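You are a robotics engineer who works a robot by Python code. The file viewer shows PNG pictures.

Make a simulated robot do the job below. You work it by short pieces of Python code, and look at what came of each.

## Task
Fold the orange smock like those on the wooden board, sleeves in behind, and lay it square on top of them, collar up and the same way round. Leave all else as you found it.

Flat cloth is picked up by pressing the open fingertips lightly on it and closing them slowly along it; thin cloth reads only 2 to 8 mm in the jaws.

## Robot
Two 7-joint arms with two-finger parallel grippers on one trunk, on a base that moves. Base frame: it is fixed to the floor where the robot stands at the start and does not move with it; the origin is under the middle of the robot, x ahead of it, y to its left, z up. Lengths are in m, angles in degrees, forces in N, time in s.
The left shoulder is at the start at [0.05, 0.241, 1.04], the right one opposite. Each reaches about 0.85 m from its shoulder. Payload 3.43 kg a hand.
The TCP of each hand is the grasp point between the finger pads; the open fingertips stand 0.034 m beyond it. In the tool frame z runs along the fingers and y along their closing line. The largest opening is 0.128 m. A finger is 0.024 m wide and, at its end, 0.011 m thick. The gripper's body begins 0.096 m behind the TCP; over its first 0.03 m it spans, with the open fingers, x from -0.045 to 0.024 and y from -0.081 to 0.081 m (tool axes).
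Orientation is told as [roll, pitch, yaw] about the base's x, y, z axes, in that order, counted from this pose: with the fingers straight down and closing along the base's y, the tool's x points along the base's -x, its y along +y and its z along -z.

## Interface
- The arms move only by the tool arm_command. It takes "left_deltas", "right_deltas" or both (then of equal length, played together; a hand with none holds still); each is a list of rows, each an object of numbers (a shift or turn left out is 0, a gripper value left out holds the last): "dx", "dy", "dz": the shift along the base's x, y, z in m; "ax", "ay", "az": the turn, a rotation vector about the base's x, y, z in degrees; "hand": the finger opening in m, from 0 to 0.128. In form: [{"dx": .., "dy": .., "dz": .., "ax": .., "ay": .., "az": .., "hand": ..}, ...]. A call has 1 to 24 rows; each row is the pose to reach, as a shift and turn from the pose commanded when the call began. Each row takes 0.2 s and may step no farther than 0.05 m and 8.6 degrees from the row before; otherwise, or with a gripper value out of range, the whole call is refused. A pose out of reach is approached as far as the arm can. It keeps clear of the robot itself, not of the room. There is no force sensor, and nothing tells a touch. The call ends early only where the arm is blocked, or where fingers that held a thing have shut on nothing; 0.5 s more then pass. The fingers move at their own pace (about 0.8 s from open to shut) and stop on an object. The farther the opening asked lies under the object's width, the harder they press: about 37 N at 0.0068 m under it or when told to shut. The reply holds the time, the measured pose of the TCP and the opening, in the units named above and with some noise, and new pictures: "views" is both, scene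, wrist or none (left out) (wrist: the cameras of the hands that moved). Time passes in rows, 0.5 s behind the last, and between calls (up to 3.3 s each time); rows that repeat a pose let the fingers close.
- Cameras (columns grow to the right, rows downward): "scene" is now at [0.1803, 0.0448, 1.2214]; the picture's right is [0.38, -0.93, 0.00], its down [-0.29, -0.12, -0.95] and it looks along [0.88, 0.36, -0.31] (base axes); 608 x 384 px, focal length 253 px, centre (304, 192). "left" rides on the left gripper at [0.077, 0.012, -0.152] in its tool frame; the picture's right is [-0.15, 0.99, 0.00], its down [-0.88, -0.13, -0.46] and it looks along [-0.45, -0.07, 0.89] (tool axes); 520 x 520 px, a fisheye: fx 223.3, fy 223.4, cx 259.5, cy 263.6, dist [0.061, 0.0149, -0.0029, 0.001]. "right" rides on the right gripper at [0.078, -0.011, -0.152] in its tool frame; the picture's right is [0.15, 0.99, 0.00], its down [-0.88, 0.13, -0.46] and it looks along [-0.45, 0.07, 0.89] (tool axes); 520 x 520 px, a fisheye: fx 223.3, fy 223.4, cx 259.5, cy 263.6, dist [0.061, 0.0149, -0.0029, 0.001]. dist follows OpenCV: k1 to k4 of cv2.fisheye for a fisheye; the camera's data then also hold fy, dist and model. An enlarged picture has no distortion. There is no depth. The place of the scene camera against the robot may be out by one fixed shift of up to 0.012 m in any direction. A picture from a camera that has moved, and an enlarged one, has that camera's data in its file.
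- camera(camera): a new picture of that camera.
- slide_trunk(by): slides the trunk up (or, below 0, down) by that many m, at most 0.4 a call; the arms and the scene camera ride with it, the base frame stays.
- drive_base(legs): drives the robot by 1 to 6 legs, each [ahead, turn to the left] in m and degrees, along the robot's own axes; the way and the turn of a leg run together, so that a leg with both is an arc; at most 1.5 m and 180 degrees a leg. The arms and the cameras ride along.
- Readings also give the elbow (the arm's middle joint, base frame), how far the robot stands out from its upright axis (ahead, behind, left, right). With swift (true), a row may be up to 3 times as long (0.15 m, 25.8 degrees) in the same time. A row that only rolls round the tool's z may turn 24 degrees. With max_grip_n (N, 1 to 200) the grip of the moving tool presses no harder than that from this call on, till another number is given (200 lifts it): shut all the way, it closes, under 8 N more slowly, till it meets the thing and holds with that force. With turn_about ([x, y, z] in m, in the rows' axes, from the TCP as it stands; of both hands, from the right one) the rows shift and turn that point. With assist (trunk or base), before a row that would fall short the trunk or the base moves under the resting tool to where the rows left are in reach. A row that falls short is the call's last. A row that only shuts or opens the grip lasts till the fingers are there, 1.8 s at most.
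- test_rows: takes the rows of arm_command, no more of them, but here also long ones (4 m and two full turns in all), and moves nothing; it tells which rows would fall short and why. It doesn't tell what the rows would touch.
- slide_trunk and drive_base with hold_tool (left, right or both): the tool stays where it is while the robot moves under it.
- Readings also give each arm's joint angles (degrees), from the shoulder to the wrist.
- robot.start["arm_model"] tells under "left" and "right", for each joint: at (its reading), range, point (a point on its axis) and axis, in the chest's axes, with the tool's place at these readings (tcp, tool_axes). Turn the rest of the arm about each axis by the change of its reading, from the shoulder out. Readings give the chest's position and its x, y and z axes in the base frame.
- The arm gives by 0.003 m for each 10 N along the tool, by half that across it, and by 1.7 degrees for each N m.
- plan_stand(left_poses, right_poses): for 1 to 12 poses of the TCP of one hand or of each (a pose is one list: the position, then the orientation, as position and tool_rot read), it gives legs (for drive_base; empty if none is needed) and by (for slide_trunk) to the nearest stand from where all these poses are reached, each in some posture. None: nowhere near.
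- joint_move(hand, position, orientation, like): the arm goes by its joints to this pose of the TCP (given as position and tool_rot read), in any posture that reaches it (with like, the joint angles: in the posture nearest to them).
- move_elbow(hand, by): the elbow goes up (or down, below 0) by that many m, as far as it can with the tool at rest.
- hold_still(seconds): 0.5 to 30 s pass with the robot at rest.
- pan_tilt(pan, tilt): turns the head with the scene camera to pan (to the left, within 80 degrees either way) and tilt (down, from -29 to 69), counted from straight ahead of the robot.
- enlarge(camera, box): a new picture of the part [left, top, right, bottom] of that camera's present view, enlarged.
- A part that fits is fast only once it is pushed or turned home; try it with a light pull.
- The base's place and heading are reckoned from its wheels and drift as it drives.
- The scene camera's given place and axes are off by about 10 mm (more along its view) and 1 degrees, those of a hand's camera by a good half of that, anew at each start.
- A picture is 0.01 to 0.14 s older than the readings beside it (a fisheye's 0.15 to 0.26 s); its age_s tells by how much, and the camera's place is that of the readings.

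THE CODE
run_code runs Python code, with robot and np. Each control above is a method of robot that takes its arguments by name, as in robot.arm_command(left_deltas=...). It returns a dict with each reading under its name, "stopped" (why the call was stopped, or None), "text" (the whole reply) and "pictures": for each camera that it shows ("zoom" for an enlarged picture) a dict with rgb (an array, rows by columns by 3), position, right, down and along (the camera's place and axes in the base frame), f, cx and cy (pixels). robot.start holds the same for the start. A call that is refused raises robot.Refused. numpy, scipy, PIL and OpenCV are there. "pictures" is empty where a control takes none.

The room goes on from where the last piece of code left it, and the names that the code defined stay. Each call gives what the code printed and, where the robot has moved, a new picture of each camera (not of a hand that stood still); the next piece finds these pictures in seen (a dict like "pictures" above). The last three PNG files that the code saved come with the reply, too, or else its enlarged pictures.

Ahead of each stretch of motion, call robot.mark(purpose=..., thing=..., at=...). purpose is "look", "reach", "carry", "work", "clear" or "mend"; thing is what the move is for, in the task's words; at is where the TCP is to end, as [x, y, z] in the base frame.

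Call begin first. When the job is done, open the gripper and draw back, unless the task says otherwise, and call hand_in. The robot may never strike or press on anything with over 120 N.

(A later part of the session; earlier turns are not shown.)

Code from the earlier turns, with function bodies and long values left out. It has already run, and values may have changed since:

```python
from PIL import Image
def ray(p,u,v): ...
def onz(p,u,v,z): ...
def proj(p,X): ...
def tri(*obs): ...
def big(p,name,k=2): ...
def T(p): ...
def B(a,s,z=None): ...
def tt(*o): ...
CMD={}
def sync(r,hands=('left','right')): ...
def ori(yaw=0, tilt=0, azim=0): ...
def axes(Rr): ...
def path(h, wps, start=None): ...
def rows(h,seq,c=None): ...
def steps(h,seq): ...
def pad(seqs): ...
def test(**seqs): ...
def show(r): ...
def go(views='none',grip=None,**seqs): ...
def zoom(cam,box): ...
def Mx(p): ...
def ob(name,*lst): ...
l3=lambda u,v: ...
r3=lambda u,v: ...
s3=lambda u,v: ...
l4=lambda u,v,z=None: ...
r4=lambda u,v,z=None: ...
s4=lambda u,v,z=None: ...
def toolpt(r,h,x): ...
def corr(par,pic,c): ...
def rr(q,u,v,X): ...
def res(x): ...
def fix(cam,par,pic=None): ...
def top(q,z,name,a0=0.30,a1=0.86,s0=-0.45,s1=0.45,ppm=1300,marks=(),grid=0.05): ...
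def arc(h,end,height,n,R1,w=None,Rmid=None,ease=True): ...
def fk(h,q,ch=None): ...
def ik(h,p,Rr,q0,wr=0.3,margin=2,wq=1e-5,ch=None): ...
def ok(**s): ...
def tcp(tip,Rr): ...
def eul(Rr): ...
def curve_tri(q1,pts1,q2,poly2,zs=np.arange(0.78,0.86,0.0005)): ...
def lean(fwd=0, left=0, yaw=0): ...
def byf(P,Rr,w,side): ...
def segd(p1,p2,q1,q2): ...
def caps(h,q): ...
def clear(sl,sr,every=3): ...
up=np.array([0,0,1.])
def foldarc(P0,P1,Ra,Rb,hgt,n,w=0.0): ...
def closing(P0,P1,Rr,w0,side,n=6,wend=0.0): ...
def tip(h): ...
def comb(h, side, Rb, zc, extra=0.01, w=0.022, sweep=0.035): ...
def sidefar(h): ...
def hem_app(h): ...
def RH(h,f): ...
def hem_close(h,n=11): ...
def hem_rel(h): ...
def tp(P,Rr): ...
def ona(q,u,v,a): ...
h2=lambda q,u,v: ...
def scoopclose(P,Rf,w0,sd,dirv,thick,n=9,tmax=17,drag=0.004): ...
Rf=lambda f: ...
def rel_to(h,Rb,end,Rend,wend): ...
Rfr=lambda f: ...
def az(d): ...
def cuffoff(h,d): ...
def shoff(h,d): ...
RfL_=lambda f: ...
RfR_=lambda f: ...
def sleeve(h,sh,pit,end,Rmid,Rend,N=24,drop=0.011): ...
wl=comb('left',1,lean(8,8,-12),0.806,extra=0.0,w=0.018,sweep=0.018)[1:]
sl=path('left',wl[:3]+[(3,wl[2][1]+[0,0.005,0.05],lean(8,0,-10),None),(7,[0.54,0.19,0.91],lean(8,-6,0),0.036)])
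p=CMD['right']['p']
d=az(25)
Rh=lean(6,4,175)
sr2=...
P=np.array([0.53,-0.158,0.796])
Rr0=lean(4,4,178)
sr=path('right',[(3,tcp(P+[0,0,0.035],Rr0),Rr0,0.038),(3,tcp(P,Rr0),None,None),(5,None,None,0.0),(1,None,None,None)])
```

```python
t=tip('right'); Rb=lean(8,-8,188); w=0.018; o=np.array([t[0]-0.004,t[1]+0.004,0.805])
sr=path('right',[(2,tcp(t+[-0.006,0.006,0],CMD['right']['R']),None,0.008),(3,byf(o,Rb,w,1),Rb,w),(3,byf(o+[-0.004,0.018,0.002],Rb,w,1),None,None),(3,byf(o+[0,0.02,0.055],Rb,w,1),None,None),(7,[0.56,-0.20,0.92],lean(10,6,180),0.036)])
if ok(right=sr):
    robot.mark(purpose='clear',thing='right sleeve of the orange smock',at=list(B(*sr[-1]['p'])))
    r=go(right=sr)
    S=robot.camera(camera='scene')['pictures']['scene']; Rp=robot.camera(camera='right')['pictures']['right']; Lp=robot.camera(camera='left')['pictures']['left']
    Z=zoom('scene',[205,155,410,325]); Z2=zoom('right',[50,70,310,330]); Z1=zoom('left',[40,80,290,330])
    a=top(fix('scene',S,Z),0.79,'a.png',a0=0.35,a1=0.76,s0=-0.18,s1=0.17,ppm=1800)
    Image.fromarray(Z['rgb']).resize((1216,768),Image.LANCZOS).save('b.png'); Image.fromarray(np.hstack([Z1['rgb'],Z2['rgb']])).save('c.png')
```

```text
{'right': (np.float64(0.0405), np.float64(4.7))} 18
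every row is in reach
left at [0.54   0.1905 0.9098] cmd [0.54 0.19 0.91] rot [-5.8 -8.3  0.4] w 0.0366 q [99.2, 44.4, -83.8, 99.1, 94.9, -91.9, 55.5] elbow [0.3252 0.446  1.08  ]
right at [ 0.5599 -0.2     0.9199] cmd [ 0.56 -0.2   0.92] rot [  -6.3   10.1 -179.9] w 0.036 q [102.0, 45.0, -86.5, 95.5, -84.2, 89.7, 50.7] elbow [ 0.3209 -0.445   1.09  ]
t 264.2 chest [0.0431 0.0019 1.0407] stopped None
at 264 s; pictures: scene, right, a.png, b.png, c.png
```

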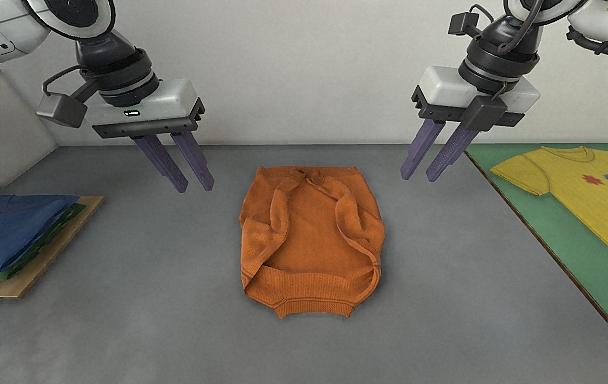

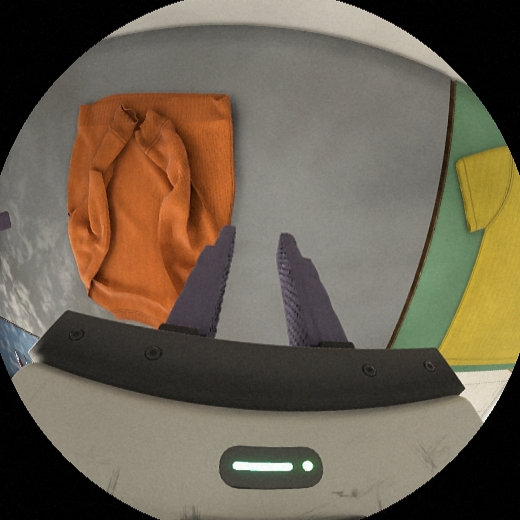

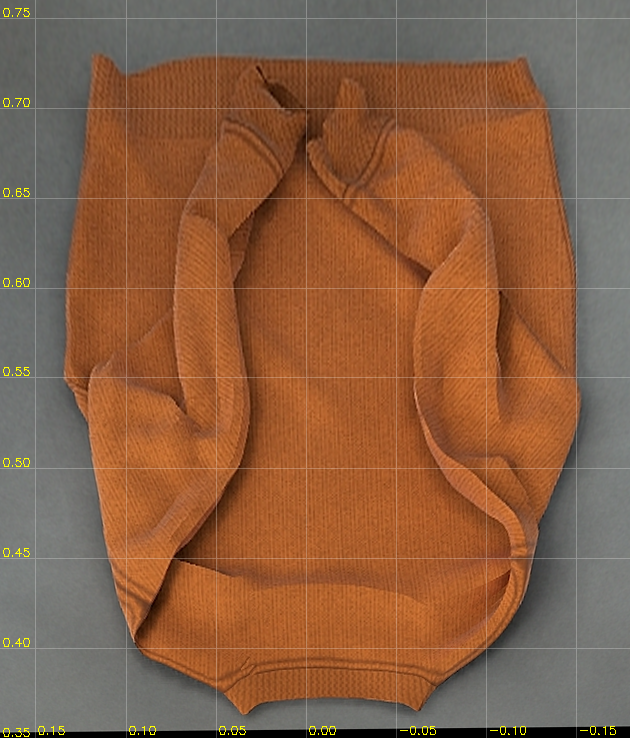

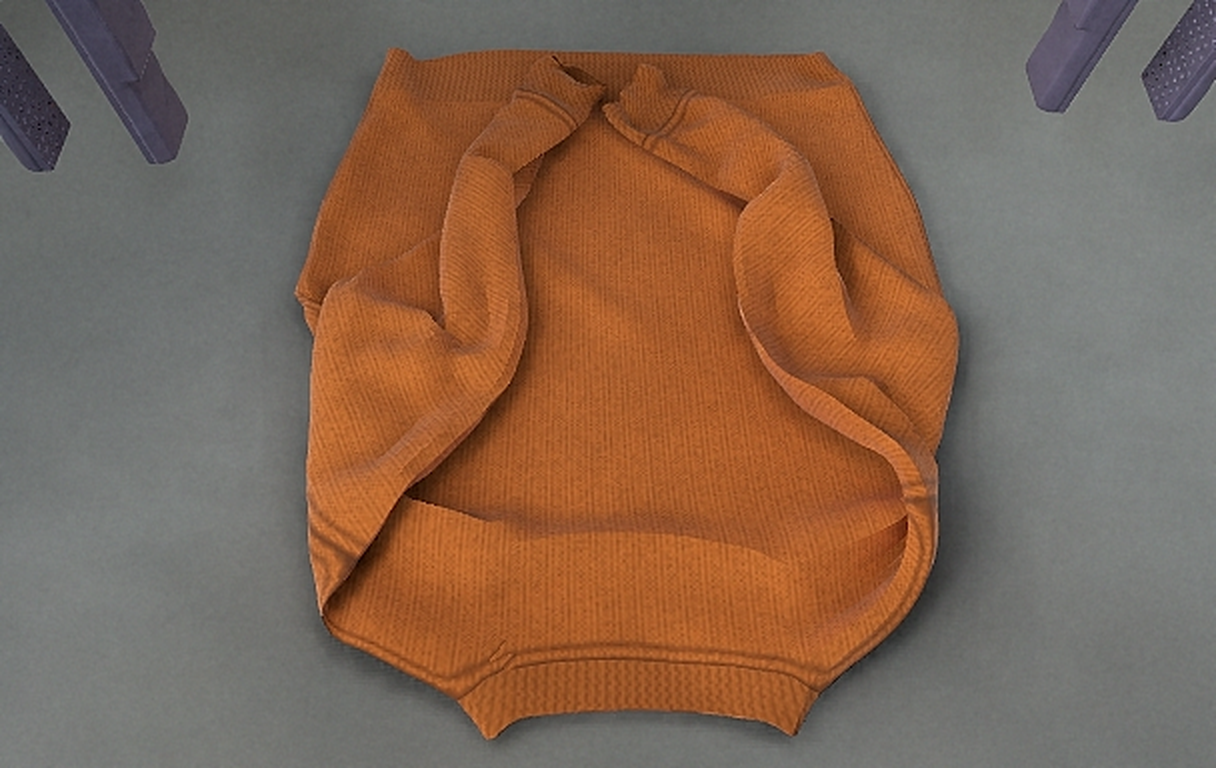

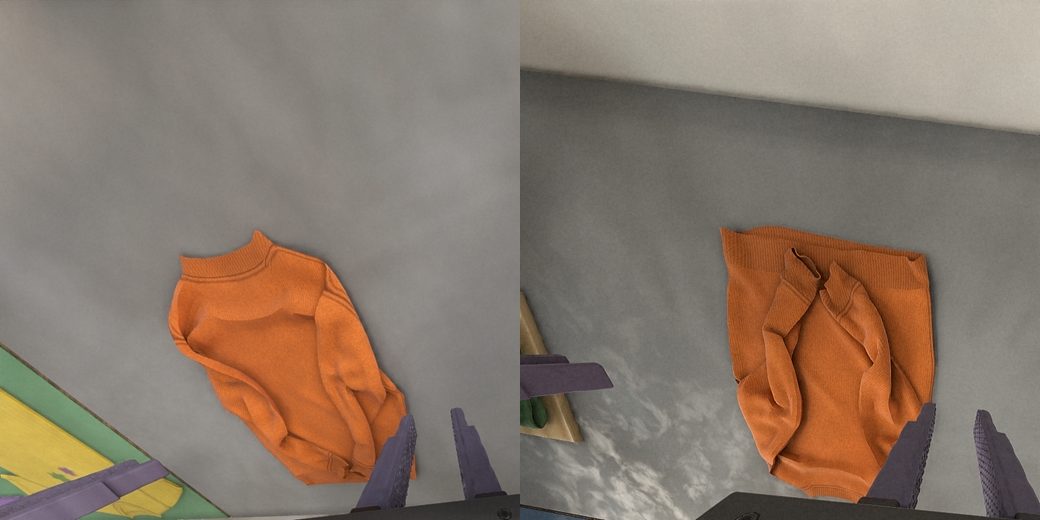

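```python
Za=zoom('right',[60,95,160,305]); Zb=zoom('right',[125,95,240,290]); Zc=zoom('left',[125,110,245,310])
Image.fromarray(Za['rgb']).resize((1040,1040),Image.LANCZOS).save('a.png'); Image.fromarray(Zb['rgb']).resize((1040,1040),Image.LANCZOS).save('b.png'); Image.fromarray(Zc['rgb']).resize((1040,1040),Image.LANCZOS).save('c.png')
```

```text
at 264 s; pictures: a.png, b.png, c.png
```

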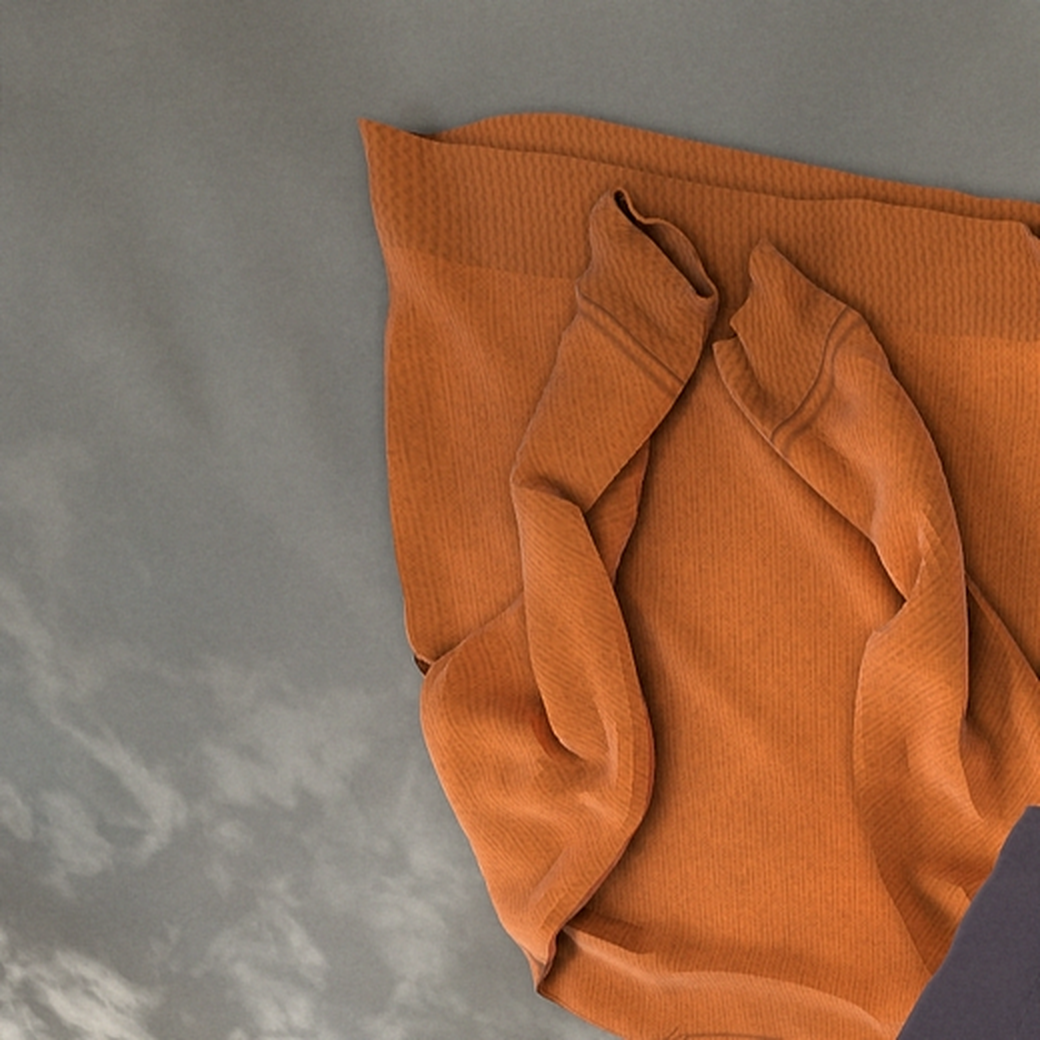

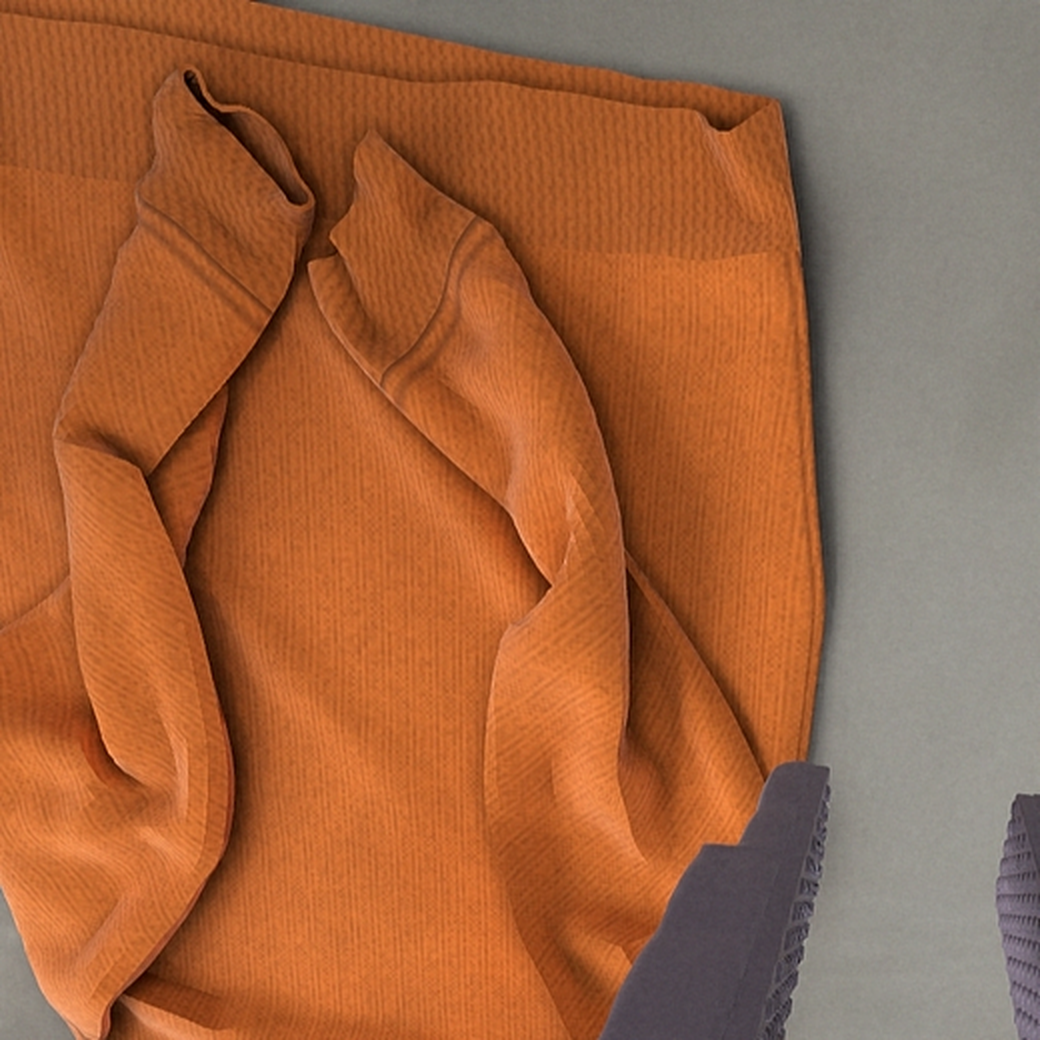

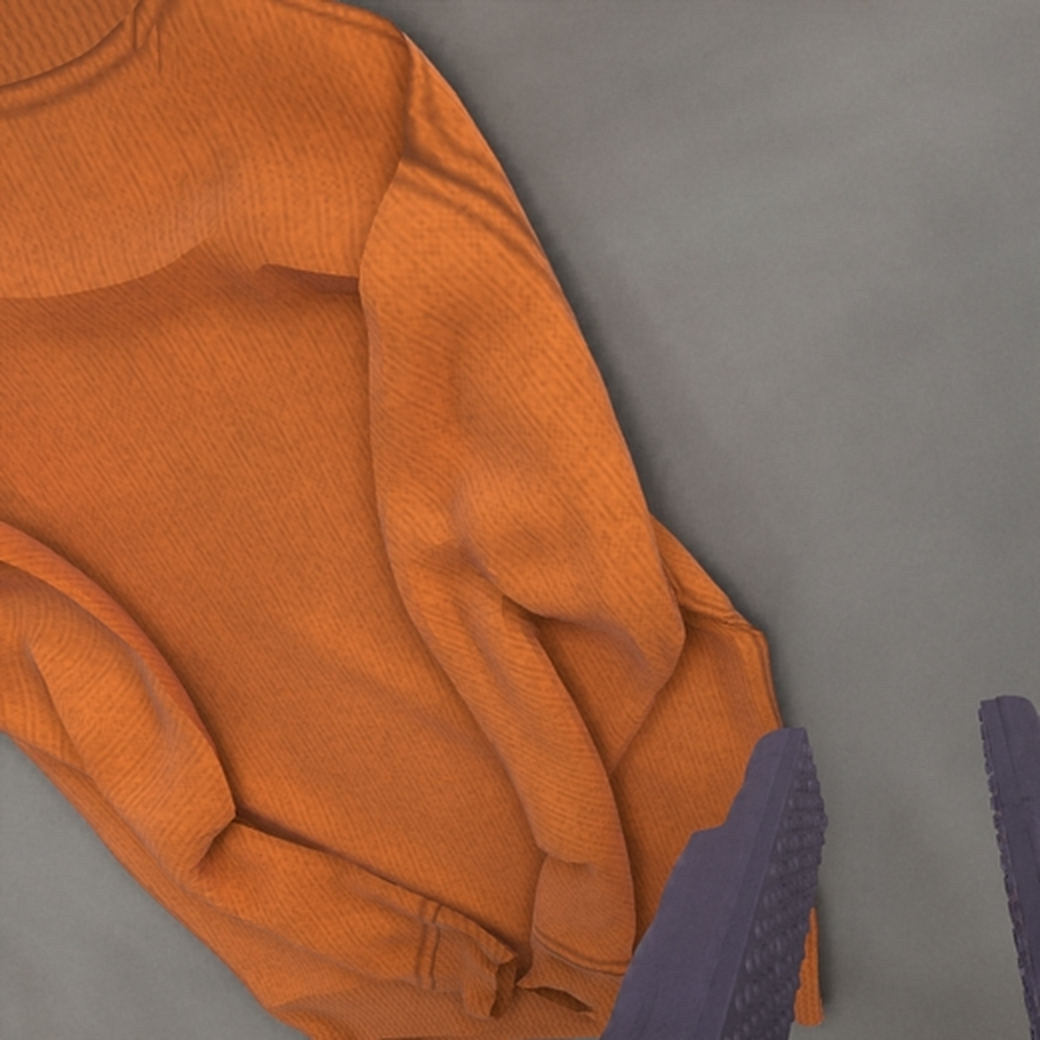

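```python
Rl=lean(6,-16,-90); Rr_=lean(6,16,95)
def stroke(h,Rr,P0,P1,n0):
    P0=np.array(P0); P1=np.array(P1); out=(P0-P1)/np.linalg.norm(P0-P1)
    return path(h,[(n0,tcp(P0+0.05*up+0.012*out,Rr),Rr,0.045),(3,tcp(P0+0.002*up,Rr),None,None),(6,tcp(P1,Rr),None,None),(3,tcp(P1+0.045*up,Rr),None,None),(3,tcp(P1+0.085*up+0.05*out,Rr),None,None)])
sl=stroke('left',Rl,[0.585,0.060,0.7975],[0.585,0.014,0.7965],12); sr=stroke('right',Rr_,[0.578,-0.090,0.7975],[0.578,-0.044,0.7965],12)
clear(sl,sr,3)
if ok(left=sl,right=sr):
    robot.mark(purpose='mend',thing='pleats in the sleeves of the orange smock',at=list(B(*sl[-1]['p'])))
    r=go(left=sl,right=sr)
    S=robot.camera(camera='scene')['pictures']['scene']; Rp=robot.camera(camera='right')['pictures']['right']; Lp=robot.camera(camera='left')['pictures']['left']
    Z=zoom('scene',[205,155,410,325])
    a=top(fix('scene',S,Z),0.79,'a.png',a0=0.35,a1=0.76,s0=-0.18,s1=0.17,ppm=1800)
    Image.fromarray(Z['rgb']).resize((1216,768),Image.LANCZOS).save('b.png')
```

```text
2 (np.float64(0.167), 'body', 'body') {'left': 0.0, 'right': 0.0} [ 97.8  39.2 -82.9  94.9  94.4 -89.2  33.6] [101.8  40.  -87.1  90.8 -81.8  89.5  72.4]
5 (np.float64(0.153), 'body', 'body') {'left': 0.0, 'right': 0.0} [ 96.1  35.2 -82.2  91.1  94.1 -86.7  11.2] [100.9  37.  -87.6  87.9 -79.9  87.4  93.5]
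8 (np.float64(0.162), 'body', 'body') {'left': 0.0, 'right': 0.0} [ 94.1  31.8 -81.5  87.3  94.4 -84.8 -12. ] [ 99.5  35.5 -88.3  86.9 -78.8  83.9 114.9]
11 (np.float64(0.138), 'fing', 'fing') {'left': 0.0, 'right': 0.0} [ 91.9  29.2 -80.9  84.1  95.  -83.7 -35.6] [ 97.7  35.3 -89.3  87.9 -78.8  79.1 136.8]
14 (np.float64(0.114), 'fing', 'fing') {'left': 0.0, 'right': 0.0} [ 87.6  28.1 -83.3  84.6  91.4 -78.8 -34.8] [ 93.3  34.1 -91.6  88.6 -82.6  73.9 137.9]
17 (np.float64(0.061), 'fing', 'fing') {'left': 0.0, 'right': 0.0} [ 87.7  24.1 -83.7  82.6  90.7 -78.3 -32.8] [ 93.2  30.2 -91.9  87.1 -83.3  73.3 140.5]
20 (np.float64(0.023), 'fing', 'fing') {'left': 0.0, 'right': 0.0} [ 87.8  21.1 -84.   80.8  90.2 -78.  -31.5] [ 93.2  27.3 -92.   85.8 -83.6  73.  142.1]
23 (np.float64(0.022), 'fing', 'fing') {'left': 0.0, 'right': 0.0} [ 91.9  20.5 -81.8  79.7  93.3 -82.3 -31.4] [ 97.2  26.9 -89.7  84.8 -80.4  77.4 142. ]
26 (np.float64(0.122), 'fing', 'fing') {'left': 0.0, 'right': 0.0} [ 95.1  27.1 -79.1  81.8  96.9 -87.1 -35. ] [100.6  33.4 -87.4  85.7 -76.8  82.7 137.4]
{'left': (np.float64(0.0275), np.float64(7.5)), 'right': (np.float64(0.0275), np.float64(7.2))} 27
every row is in reach
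left at [0.5813 0.0738 0.9146] cmd [0.5816 0.0734 0.9151] rot [  6.6 -16.2 -91.6] w 0.0456 q [94.7, 27.7, -79.1, 82.7, 96.6, -86.6, -34.6] elbow [0.3758 0.3696 1.069 ]
right at [ 0.5744 -0.1035  0.9149] cmd [ 0.5746 -0.1034  0.9151] rot [ -7.5 -15.4  96.8] w 0.045 q [100.8, 33.5, -87.9, 85.9, -76.5, 82.3, 137.4] elbow [ 0.3578 -0.3937  1.093 ]
t 270.5 chest [0.0432 0.0017 1.0415] stopped None
at 270 s; pictures: scene, right, left, a.png, b.png
```

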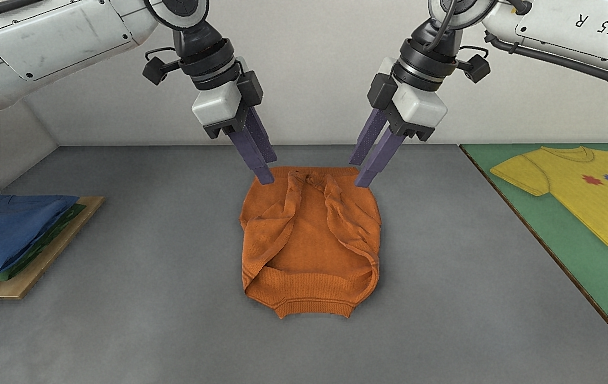

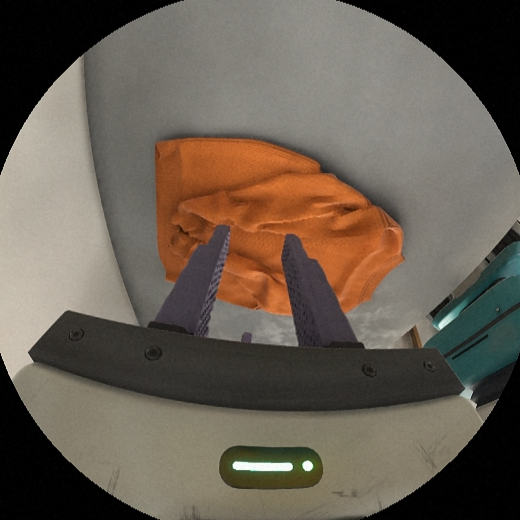

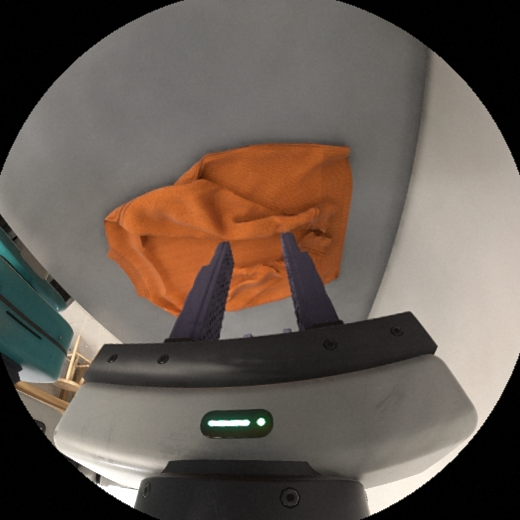

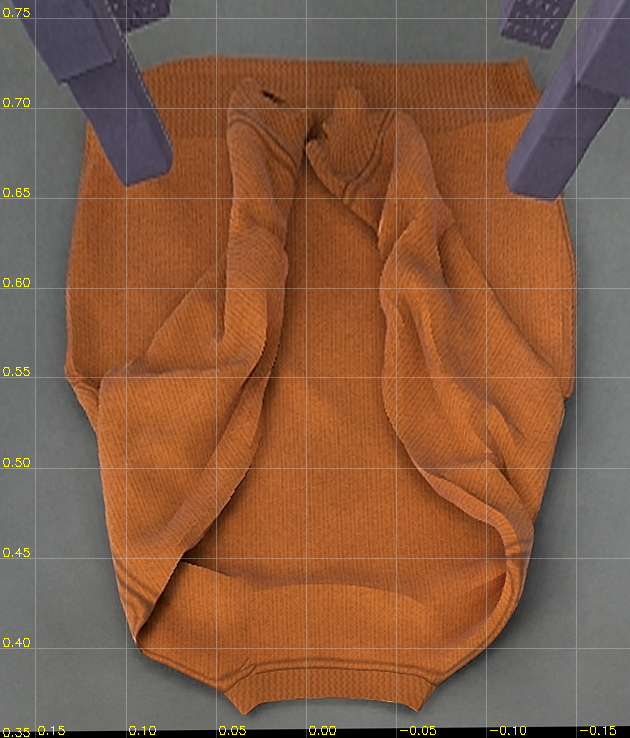

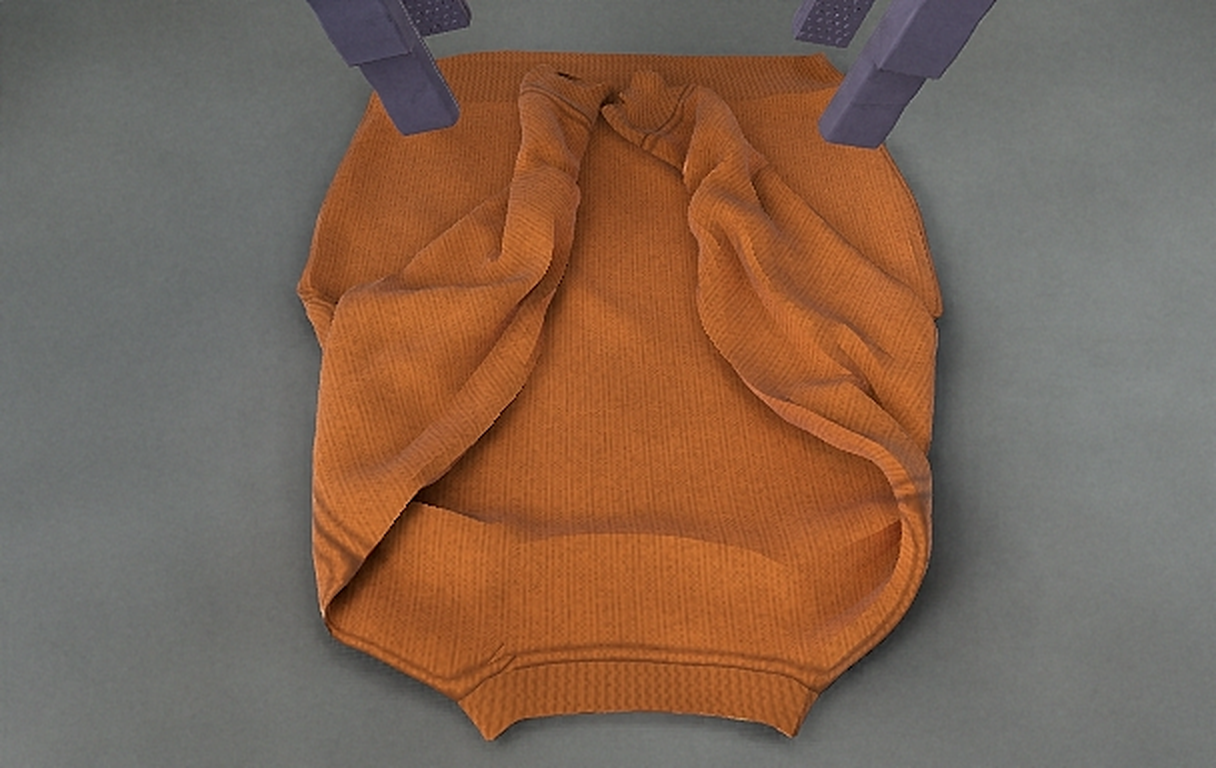

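```python
Z1=zoom('left',[95,165,205,275]); Z2=zoom('right',[310,165,420,275]); Za=zoom('scene',[230,235,320,305]); Zb=zoom('scene',[320,235,400,305])
Image.fromarray(np.hstack([Z1['rgb'],Z2['rgb']])).save('a.png'); Image.fromarray(Za['rgb']).save('b.png'); Image.fromarray(Zb['rgb']).save('c.png')
print([T(onz(fix('left',Lp),u,v,0.786)) for u,v in[(351,147),(325,144),(290,142),(250,145),(208,153)]])
print([T(onz(fix('right',Rp),u,v,0.786)) for u,v in[(156,141),(180,138),(215,137),(260,142),(318,163)]])
```

```text
[array([0.7269, 0.1131, 0.786 ]), array([0.6918, 0.1201, 0.786 ]), array([0.649 , 0.1278, 0.786 ]), array([0.6033, 0.132 , 0.786 ]), array([0.5557, 0.1333, 0.786 ])]
[array([ 0.7286, -0.1303,  0.786 ]), array([ 0.6964, -0.1389,  0.786 ]), array([ 0.6543, -0.1479,  0.786 ]), array([ 0.6042, -0.154 ,  0.786 ]), array([ 0.5378, -0.1502,  0.786 ])]
at 270 s; pictures: a.png, b.png, c.png
```

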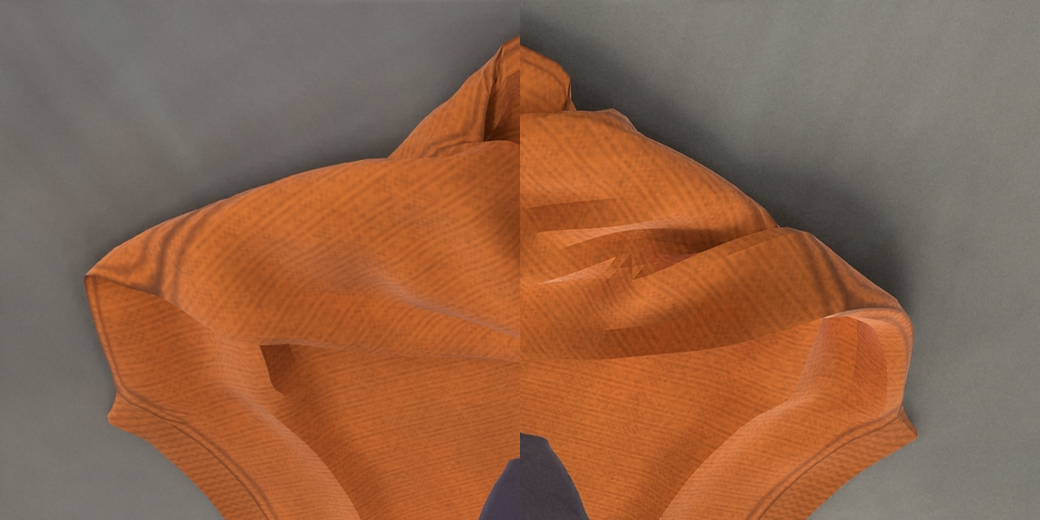

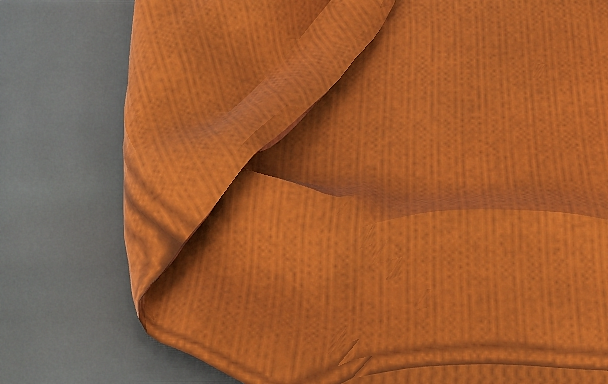

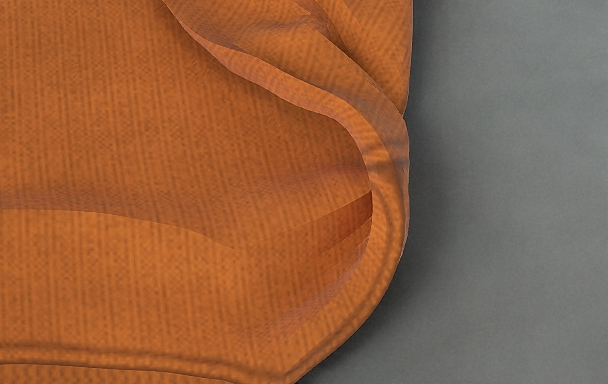

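```python
qa=fix('scene',S,Za); qb=fix('scene',S,Zb); qw=fix('left',Lp,Z1); qr_=fix('right',Rp,Z2)
print('L seam top',tt((qa,178,252),(qw,165,296)),'corner',tt((qa,141,310),(qw,88,275)))
print('R seam top',tt((qb,368,168),(qr_,322,312)))
print('L edge',[T(onz(qw,u,v,0.792)) for u,v in[(130,245),(200,208),(290,175),(385,158)]])
print('R edge',[T(onz(qr_,u,v,0.795)) for u,v in[(385,310),(290,232),(255,222),(200,175),(110,125)]])
```

```text
L seam top (array([0.4185, 0.0825, 0.7955]), array([0.0019, 0.0019])) corner (array([0.4008, 0.0922, 0.7939]), array([0.0001, 0.0001]))
R seam top (array([ 0.437 , -0.1106,  0.8074]), array([0.0043, 0.0043]))
L edge [array([0.4179, 0.0982, 0.792 ]), array([0.4448, 0.105 , 0.792 ]), array([0.4759, 0.1091, 0.792 ]), array([0.5056, 0.1083, 0.792 ])]
R edge [array([ 0.4107, -0.1156,  0.795 ]), array([ 0.4517, -0.1298,  0.795 ]), array([ 0.4627, -0.1297,  0.795 ]), array([ 0.4848, -0.1378,  0.795 ]), array([ 0.5151, -0.1436,  0.795 ])]
at 270 s; pictures: none, as the robot has not moved
```

```python
RfL=lean(6,-1.5,-180); RnL=lean(8,0,180)
PfL=np.array([0.683,0.094,0.7806]); PnL=np.array([0.432,0.066,0.789]); wf=0.037; wn=0.031
# at yaw 180 the tool's +y points to the right, so the inner finger is +y
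apL=path('left',[(12,byf(PfL+0.05*up,RfL,wf,1),RfL,wf),(3,byf(PfL+0.012*up,RfL,wf,1),None,None),(2,byf(PfL,RfL,wf,1),None,None)])
apR=path('right',[(6,[0.47,-0.06,0.91],lean(8,8,135),0.036),(6,byf(PnL+0.05*up+[0,-0.005,0],RnL,wn,1),RnL,wn),(3,byf(PnL+0.016*up,RnL,wn,1),None,None),(2,byf(PnL,RnL,wn,1),None,None)])
fL=foldarc(PfL+[0,0.005,0],[0.686,0.039,0.803],RfL,lean(22,22,-180),0.03,9); fR=foldarc(PnL+[0,0.008,0],[0.418,0.022,0.803],RnL,lean(12,28,180),0.02,9)
clear(apL+fL,apR+fR)
if ok(left=apL+fL,right=apR+fR):
    robot.mark(purpose='reach',thing='left side of the orange smock',at=list(B(*apL[-1]['p'])))
    r=go(left=apL,right=apR)
    Z1=zoom('left',[170,150,350,330]); Z2=zoom('right',[170,150,350,330])
```

```text
2 (np.float64(0.12), 'body', 'body') {'left': 0.0, 'right': 0.0} [ 95.7  21.  -80.1  65.9  96.3 -91.4 -67.1] [102.9  35.3 -87.7 100.6 -78.7  84.2 130.5]
5 (np.float64(0.129), 'body', 'body') {'left': 0.0, 'right': 0.0} [ 96.2  14.7 -82.1  52.2  94.1 -93.4 -97.3] [104.6  30.9 -87.9 108.7 -81.2  85.5 123.1]
8 (np.float64(0.089), 'fore', 'body') {'left': 0.0, 'right': 0.0} [  95.9   10.3  -84.6   43.9   91.3  -92.9 -123.9] [104.7  15.2 -88.9 103.9 -82.2  87.2 111.3]
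11 (np.float64(0.036), 'fore', 'cam') {'left': 0.0, 'right': 0.0} [  94.8    9.9  -87.    45.2   88.4  -90.3 -144.7] [103.7   0.9 -91.2  95.  -84.4  88.4  94. ]
14 (np.float64(0.035), 'fore', 'cam') {'left': 0.0, 'right': 0.0} [  91.3   10.6  -88.1   46.7   87.1  -86.7 -143.9] [100.7  -0.2 -94.3  95.  -87.7  85.5  95.1]
17 (np.float64(0.034), 'fore', 'cam') {'left': 0.0, 'right': 0.0} [  91.4    8.3  -89.3   47.    85.5  -86.2 -141. ] [ 99.4   3.2 -95.   99.1 -90.   82.7  95.8]
20 (np.float64(0.034), 'fore', 'cam') {'left': 0.0, 'right': 0.0} [  95.4    2.3  -92.9   48.3   80.6  -89.1 -132.4] [ 98.6  15.6 -91.7 111.9 -93.1  76.4  96.2]
23 (np.float64(0.026), 'fore', 'cam') {'left': 0.0, 'right': 0.0} [  95.7   -8.1  -98.1   42.8   74.8  -90.4 -125.8] [ 94.2  30.5 -90.7 124.1 -99.   67.1  93.8]
25 (np.float64(0.019), 'fore', 'cam') {'left': 0.0, 'right': 0.0} [  94.   -11.7 -101.5   41.    71.6  -90.3 -122.6] [  90.5   35.9  -91.3  127.3 -103.1   61.3   91.8]
{'left': (np.float64(0.0176), np.float64(7.6)), 'right': (np.float64(0.0323), np.float64(7.6))} 26
every row is in reach
left at [0.679  0.1139 0.8158] cmd [0.6795 0.1134 0.8139] rot [   1.8    6.  -179.8] w 0.0363 q [90.6, 11.0, -88.4, 47.2, 87.1, -85.8, -143.6] elbow [0.4016 0.2822 1.042 ]
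right at [0.4269 0.0823 0.823 ] cmd [0.4273 0.0815 0.8227] rot [1.0e-01 8.2e+00 1.8e+02] w 0.0298 q [99.6, -0.6, -95.8, 95.1, -89.0, 84.2, 95.6] elbow [ 0.3988 -0.2167  1.088 ]
t 274.1 chest [0.0426 0.0016 1.0381] stopped None
at 274 s; pictures: scene, right, left, 381_zoom.png, 382_zoom.png
```

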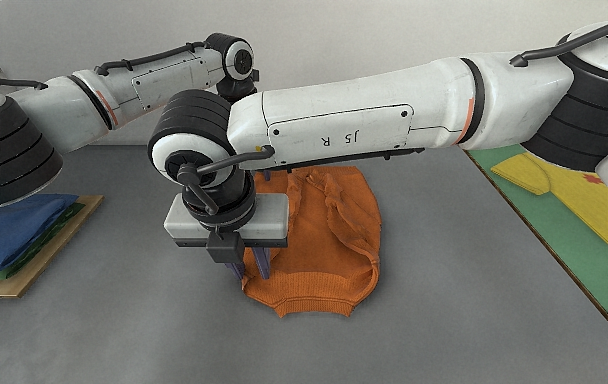

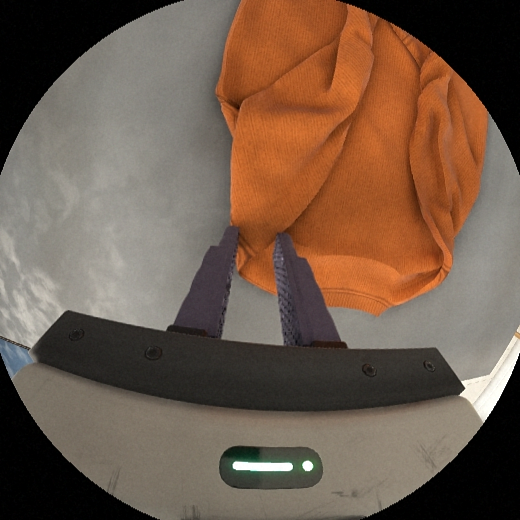

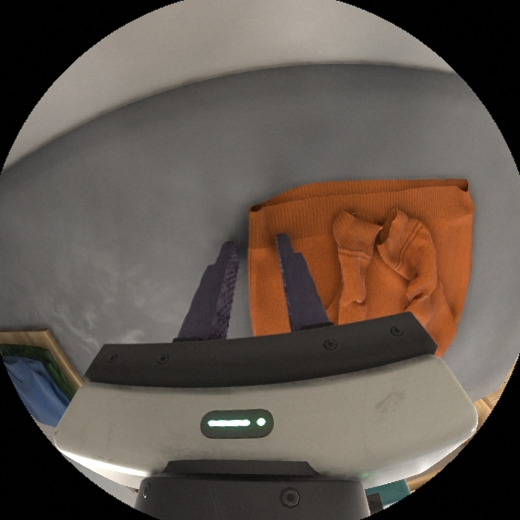

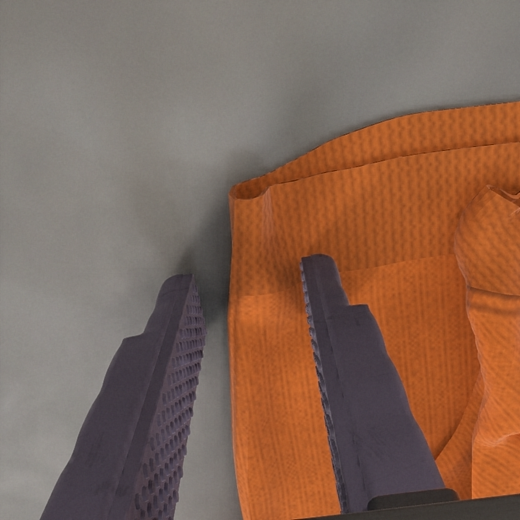

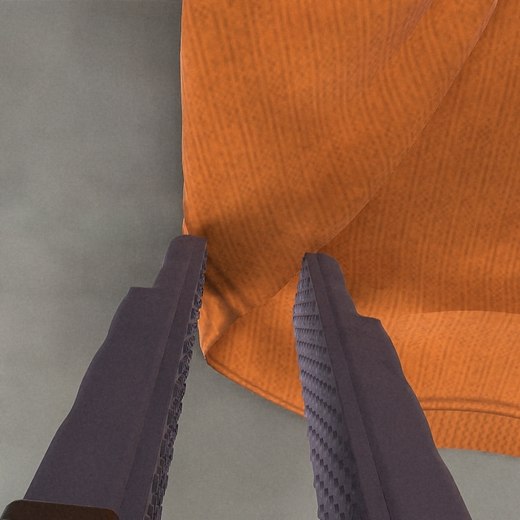

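```python
import inspect
print({h:(T(CMD[h]['p']).round(4),CMD[h]['w']) for h in CMD})
```

```text
{'left': (array([ 0.3221, -0.5482,  0.8139]), 0.037), 'right': (array([ 0.0951, -0.6629,  0.8227]), 0.031)}
at 274 s; pictures: none, as the robot has not moved
```

```python
print({h:(CMD[h]['p'].round(4),CMD[h]['w']) for h in CMD}, PfL,PnL,wf,wn)
PfL=np.array(PfL);PnL=np.array(PnL)
sl=closing(PfL,PfL+np.array([0,0.005,0]),RfL,wf,1,n=10)
sr=closing(PnL,PnL+np.array([0,0.006,0]),RnL,wn,1,n=10)
if ok(left=sl,right=sr):
    robot.mark(purpose='reach',thing='left edge of the orange smock',at=list(B(*sl[-1]['p'])))
    r=go(left=sl,right=sr)
```

```text
{'left': (array([0.6795, 0.1134, 0.8139]), 0.037), 'right': (array([0.4273, 0.0815, 0.8227]), 0.031)} [0.683  0.094  0.7806] [0.432 0.066 0.789] 0.037 0.031
{'left': (np.float64(0.0014), np.float64(0.0)), 'right': (np.float64(0.001), np.float64(0.0))} 11
every row is in reach
left at [0.6795 0.1022 0.8162] cmd [0.6795 0.1014 0.8144] rot [   1.7    6.  -179.7] w 0.0028 q [90.5, 9.0, -88.1, 45.5, 86.8, -86.0, -143.3] elbow [0.4021 0.2717 1.041 ]
right at [0.4266 0.0736 0.8232] cmd [0.4273 0.0735 0.8227] rot [  0.   8. 180.] w 0.0 q [99.7, 1.1, -95.8, 96.9, -89.0, 84.1, 95.7] elbow [ 0.399  -0.2262  1.088 ]
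t 277.4 chest [0.0427 0.0016 1.038 ] stopped None
at 277 s; pictures: scene, right, left
```

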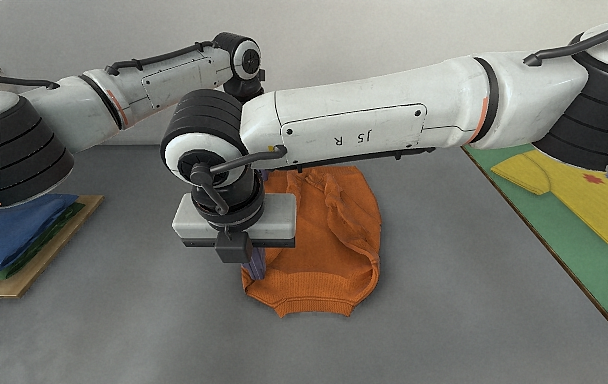

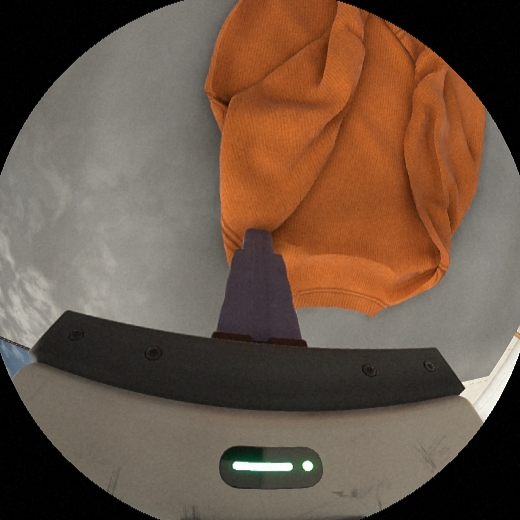

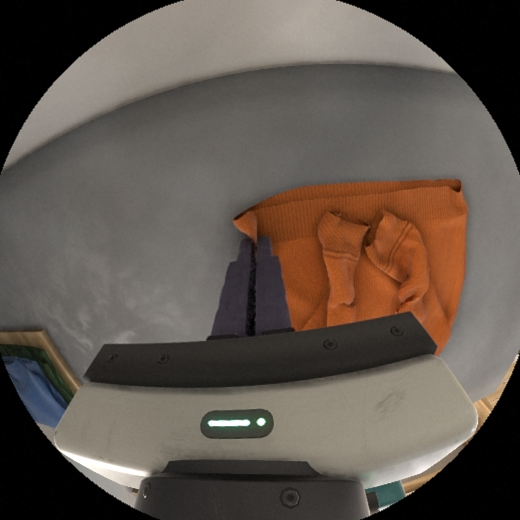

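```python
z1=zoom('right',[170,140,370,340]); z2=zoom('scene',[210,200,400,330])
```

```text
at 277 s; pictures: 387_zoom.png, 388_zoom.png
```

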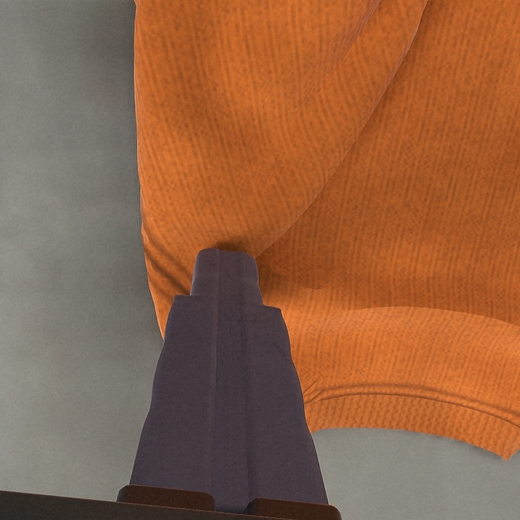

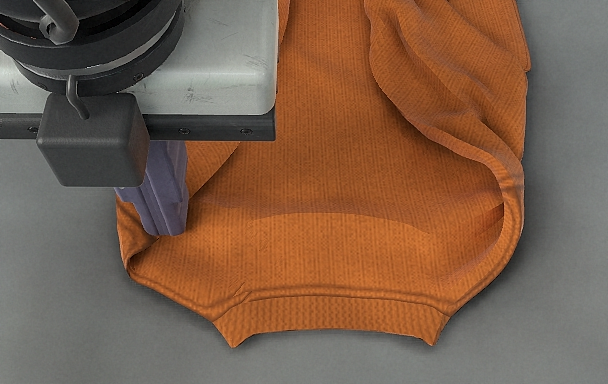

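```python
PnL=np.array([0.441,0.059,0.7838]); wn=0.034
c=CMD['right']
sr=path('right',[(2,c['p']+0.012*up,None,0.012),(3,byf(PnL+0.017*up,RnL,wn,1),None,wn),(4,byf(PnL,RnL,wn,1),None,wn)])
hold=[dict(CMD['left'])]*len(sr)
clear(hold,sr,3)
if ok(right=sr):
    robot.mark(purpose='mend',thing='left shoulder of the orange smock (pinch missed)',at=list(B(*sr[-1]['p'])))
    r=go(right=sr)
    z1=zoom('right',[170,140,370,340]); z2=zoom('scene',[210,200,400,330])
```

```text
2 (np.float64(0.029), 'fore', 'cam') {'left': 0.0, 'right': 0.0} [  90.3    8.7  -88.3   45.4   86.6  -85.7 -143.4] [100.5   1.1 -94.9  96.1 -88.   84.9  94.8]
5 (np.float64(0.024), 'fore', 'cam') {'left': 0.0, 'right': 0.0} [  90.3    8.7  -88.3   45.4   86.6  -85.7 -143.4] [100.2   0.7 -95.1  94.5 -88.2  84.7  93.6]
8 (np.float64(0.031), 'fore', 'cam') {'left': 0.0, 'right': 0.0} [  90.3    8.7  -88.3   45.4   86.6  -85.7 -143.4] [ 98.8   0.6 -96.6  94.7 -89.7  83.4  94. ]
{'right': (np.float64(0.0081), np.float64(0.0))} 9
every row is in reach
left at [0.6794 0.102  0.8162] cmd [0.6795 0.1014 0.8144] rot [   1.7    6.  -179.7] w 0.0028 q [90.5, 9.0, -88.1, 45.5, 86.7, -86.0, -143.3] elbow [0.4021 0.2717 1.041 ]
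right at [0.436  0.0763 0.8191] cmd [0.4363 0.076  0.8175] rot [-1.0e-01  8.2e+00  1.8e+02] w 0.0341 q [99.1, 0.6, -96.2, 94.8, -89.6, 83.7, 94.2] elbow [ 0.3999 -0.2227  1.085 ]
t 279.6 chest [0.0425 0.0016 1.0381] stopped None
at 280 s; pictures: scene, right, 391_zoom.png, 392_zoom.png
```

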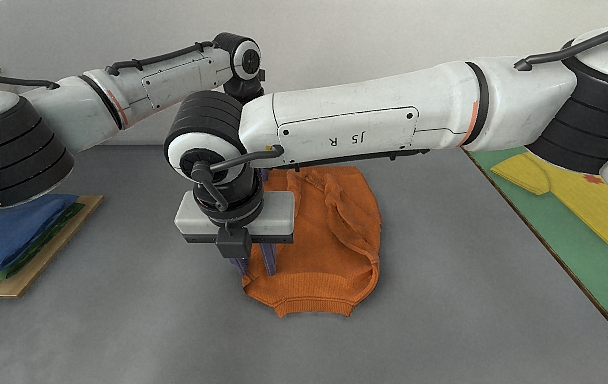

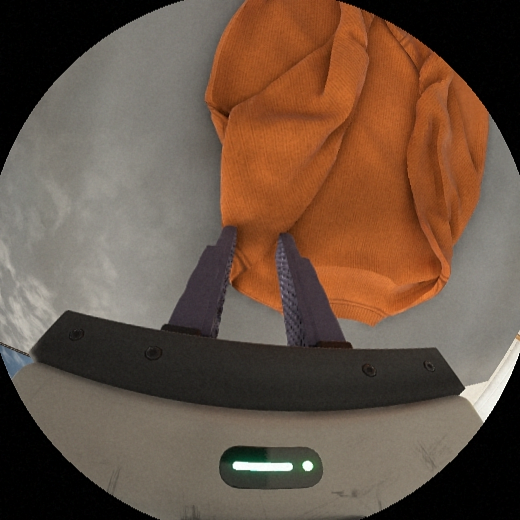

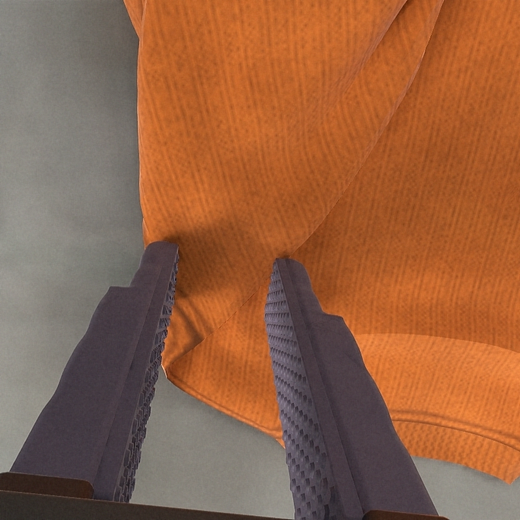

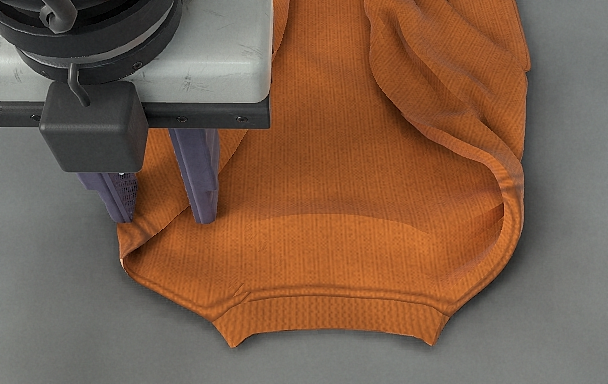

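```python
sr=closing(PnL,PnL+np.array([0,0.005,0]),RnL,wn,1,n=11)
if ok(right=sr):
    robot.mark(purpose='reach',thing='left shoulder of the orange smock',at=list(B(*sr[-1]['p'])))
    r=go(right=sr)
    z1=zoom('right',[170,140,370,340]); z2=zoom('scene',[210,200,400,330])
```

```text
{'right': (np.float64(0.0011), np.float64(0.0))} 12
every row is in reach
left at [0.6794 0.1021 0.8162] cmd [0.6795 0.1014 0.8144] rot [   1.7    6.  -179.7] w 0.0028 q [90.5, 9.0, -88.1, 45.5, 86.7, -86.0, -143.3] elbow [0.4021 0.2717 1.041 ]
right at [0.4355 0.0666 0.8191] cmd [0.4363 0.0655 0.8175] rot [ -0.2   8.3 180. ] w 0.0043 q [99.2, 2.5, -96.3, 97.0, -89.9, 83.5, 94.4] elbow [ 0.4004 -0.2331  1.085 ]
t 282.1 chest [0.0426 0.0017 1.038 ] stopped None
at 282 s; pictures: scene, right, 396_zoom.png, 397_zoom.png
```

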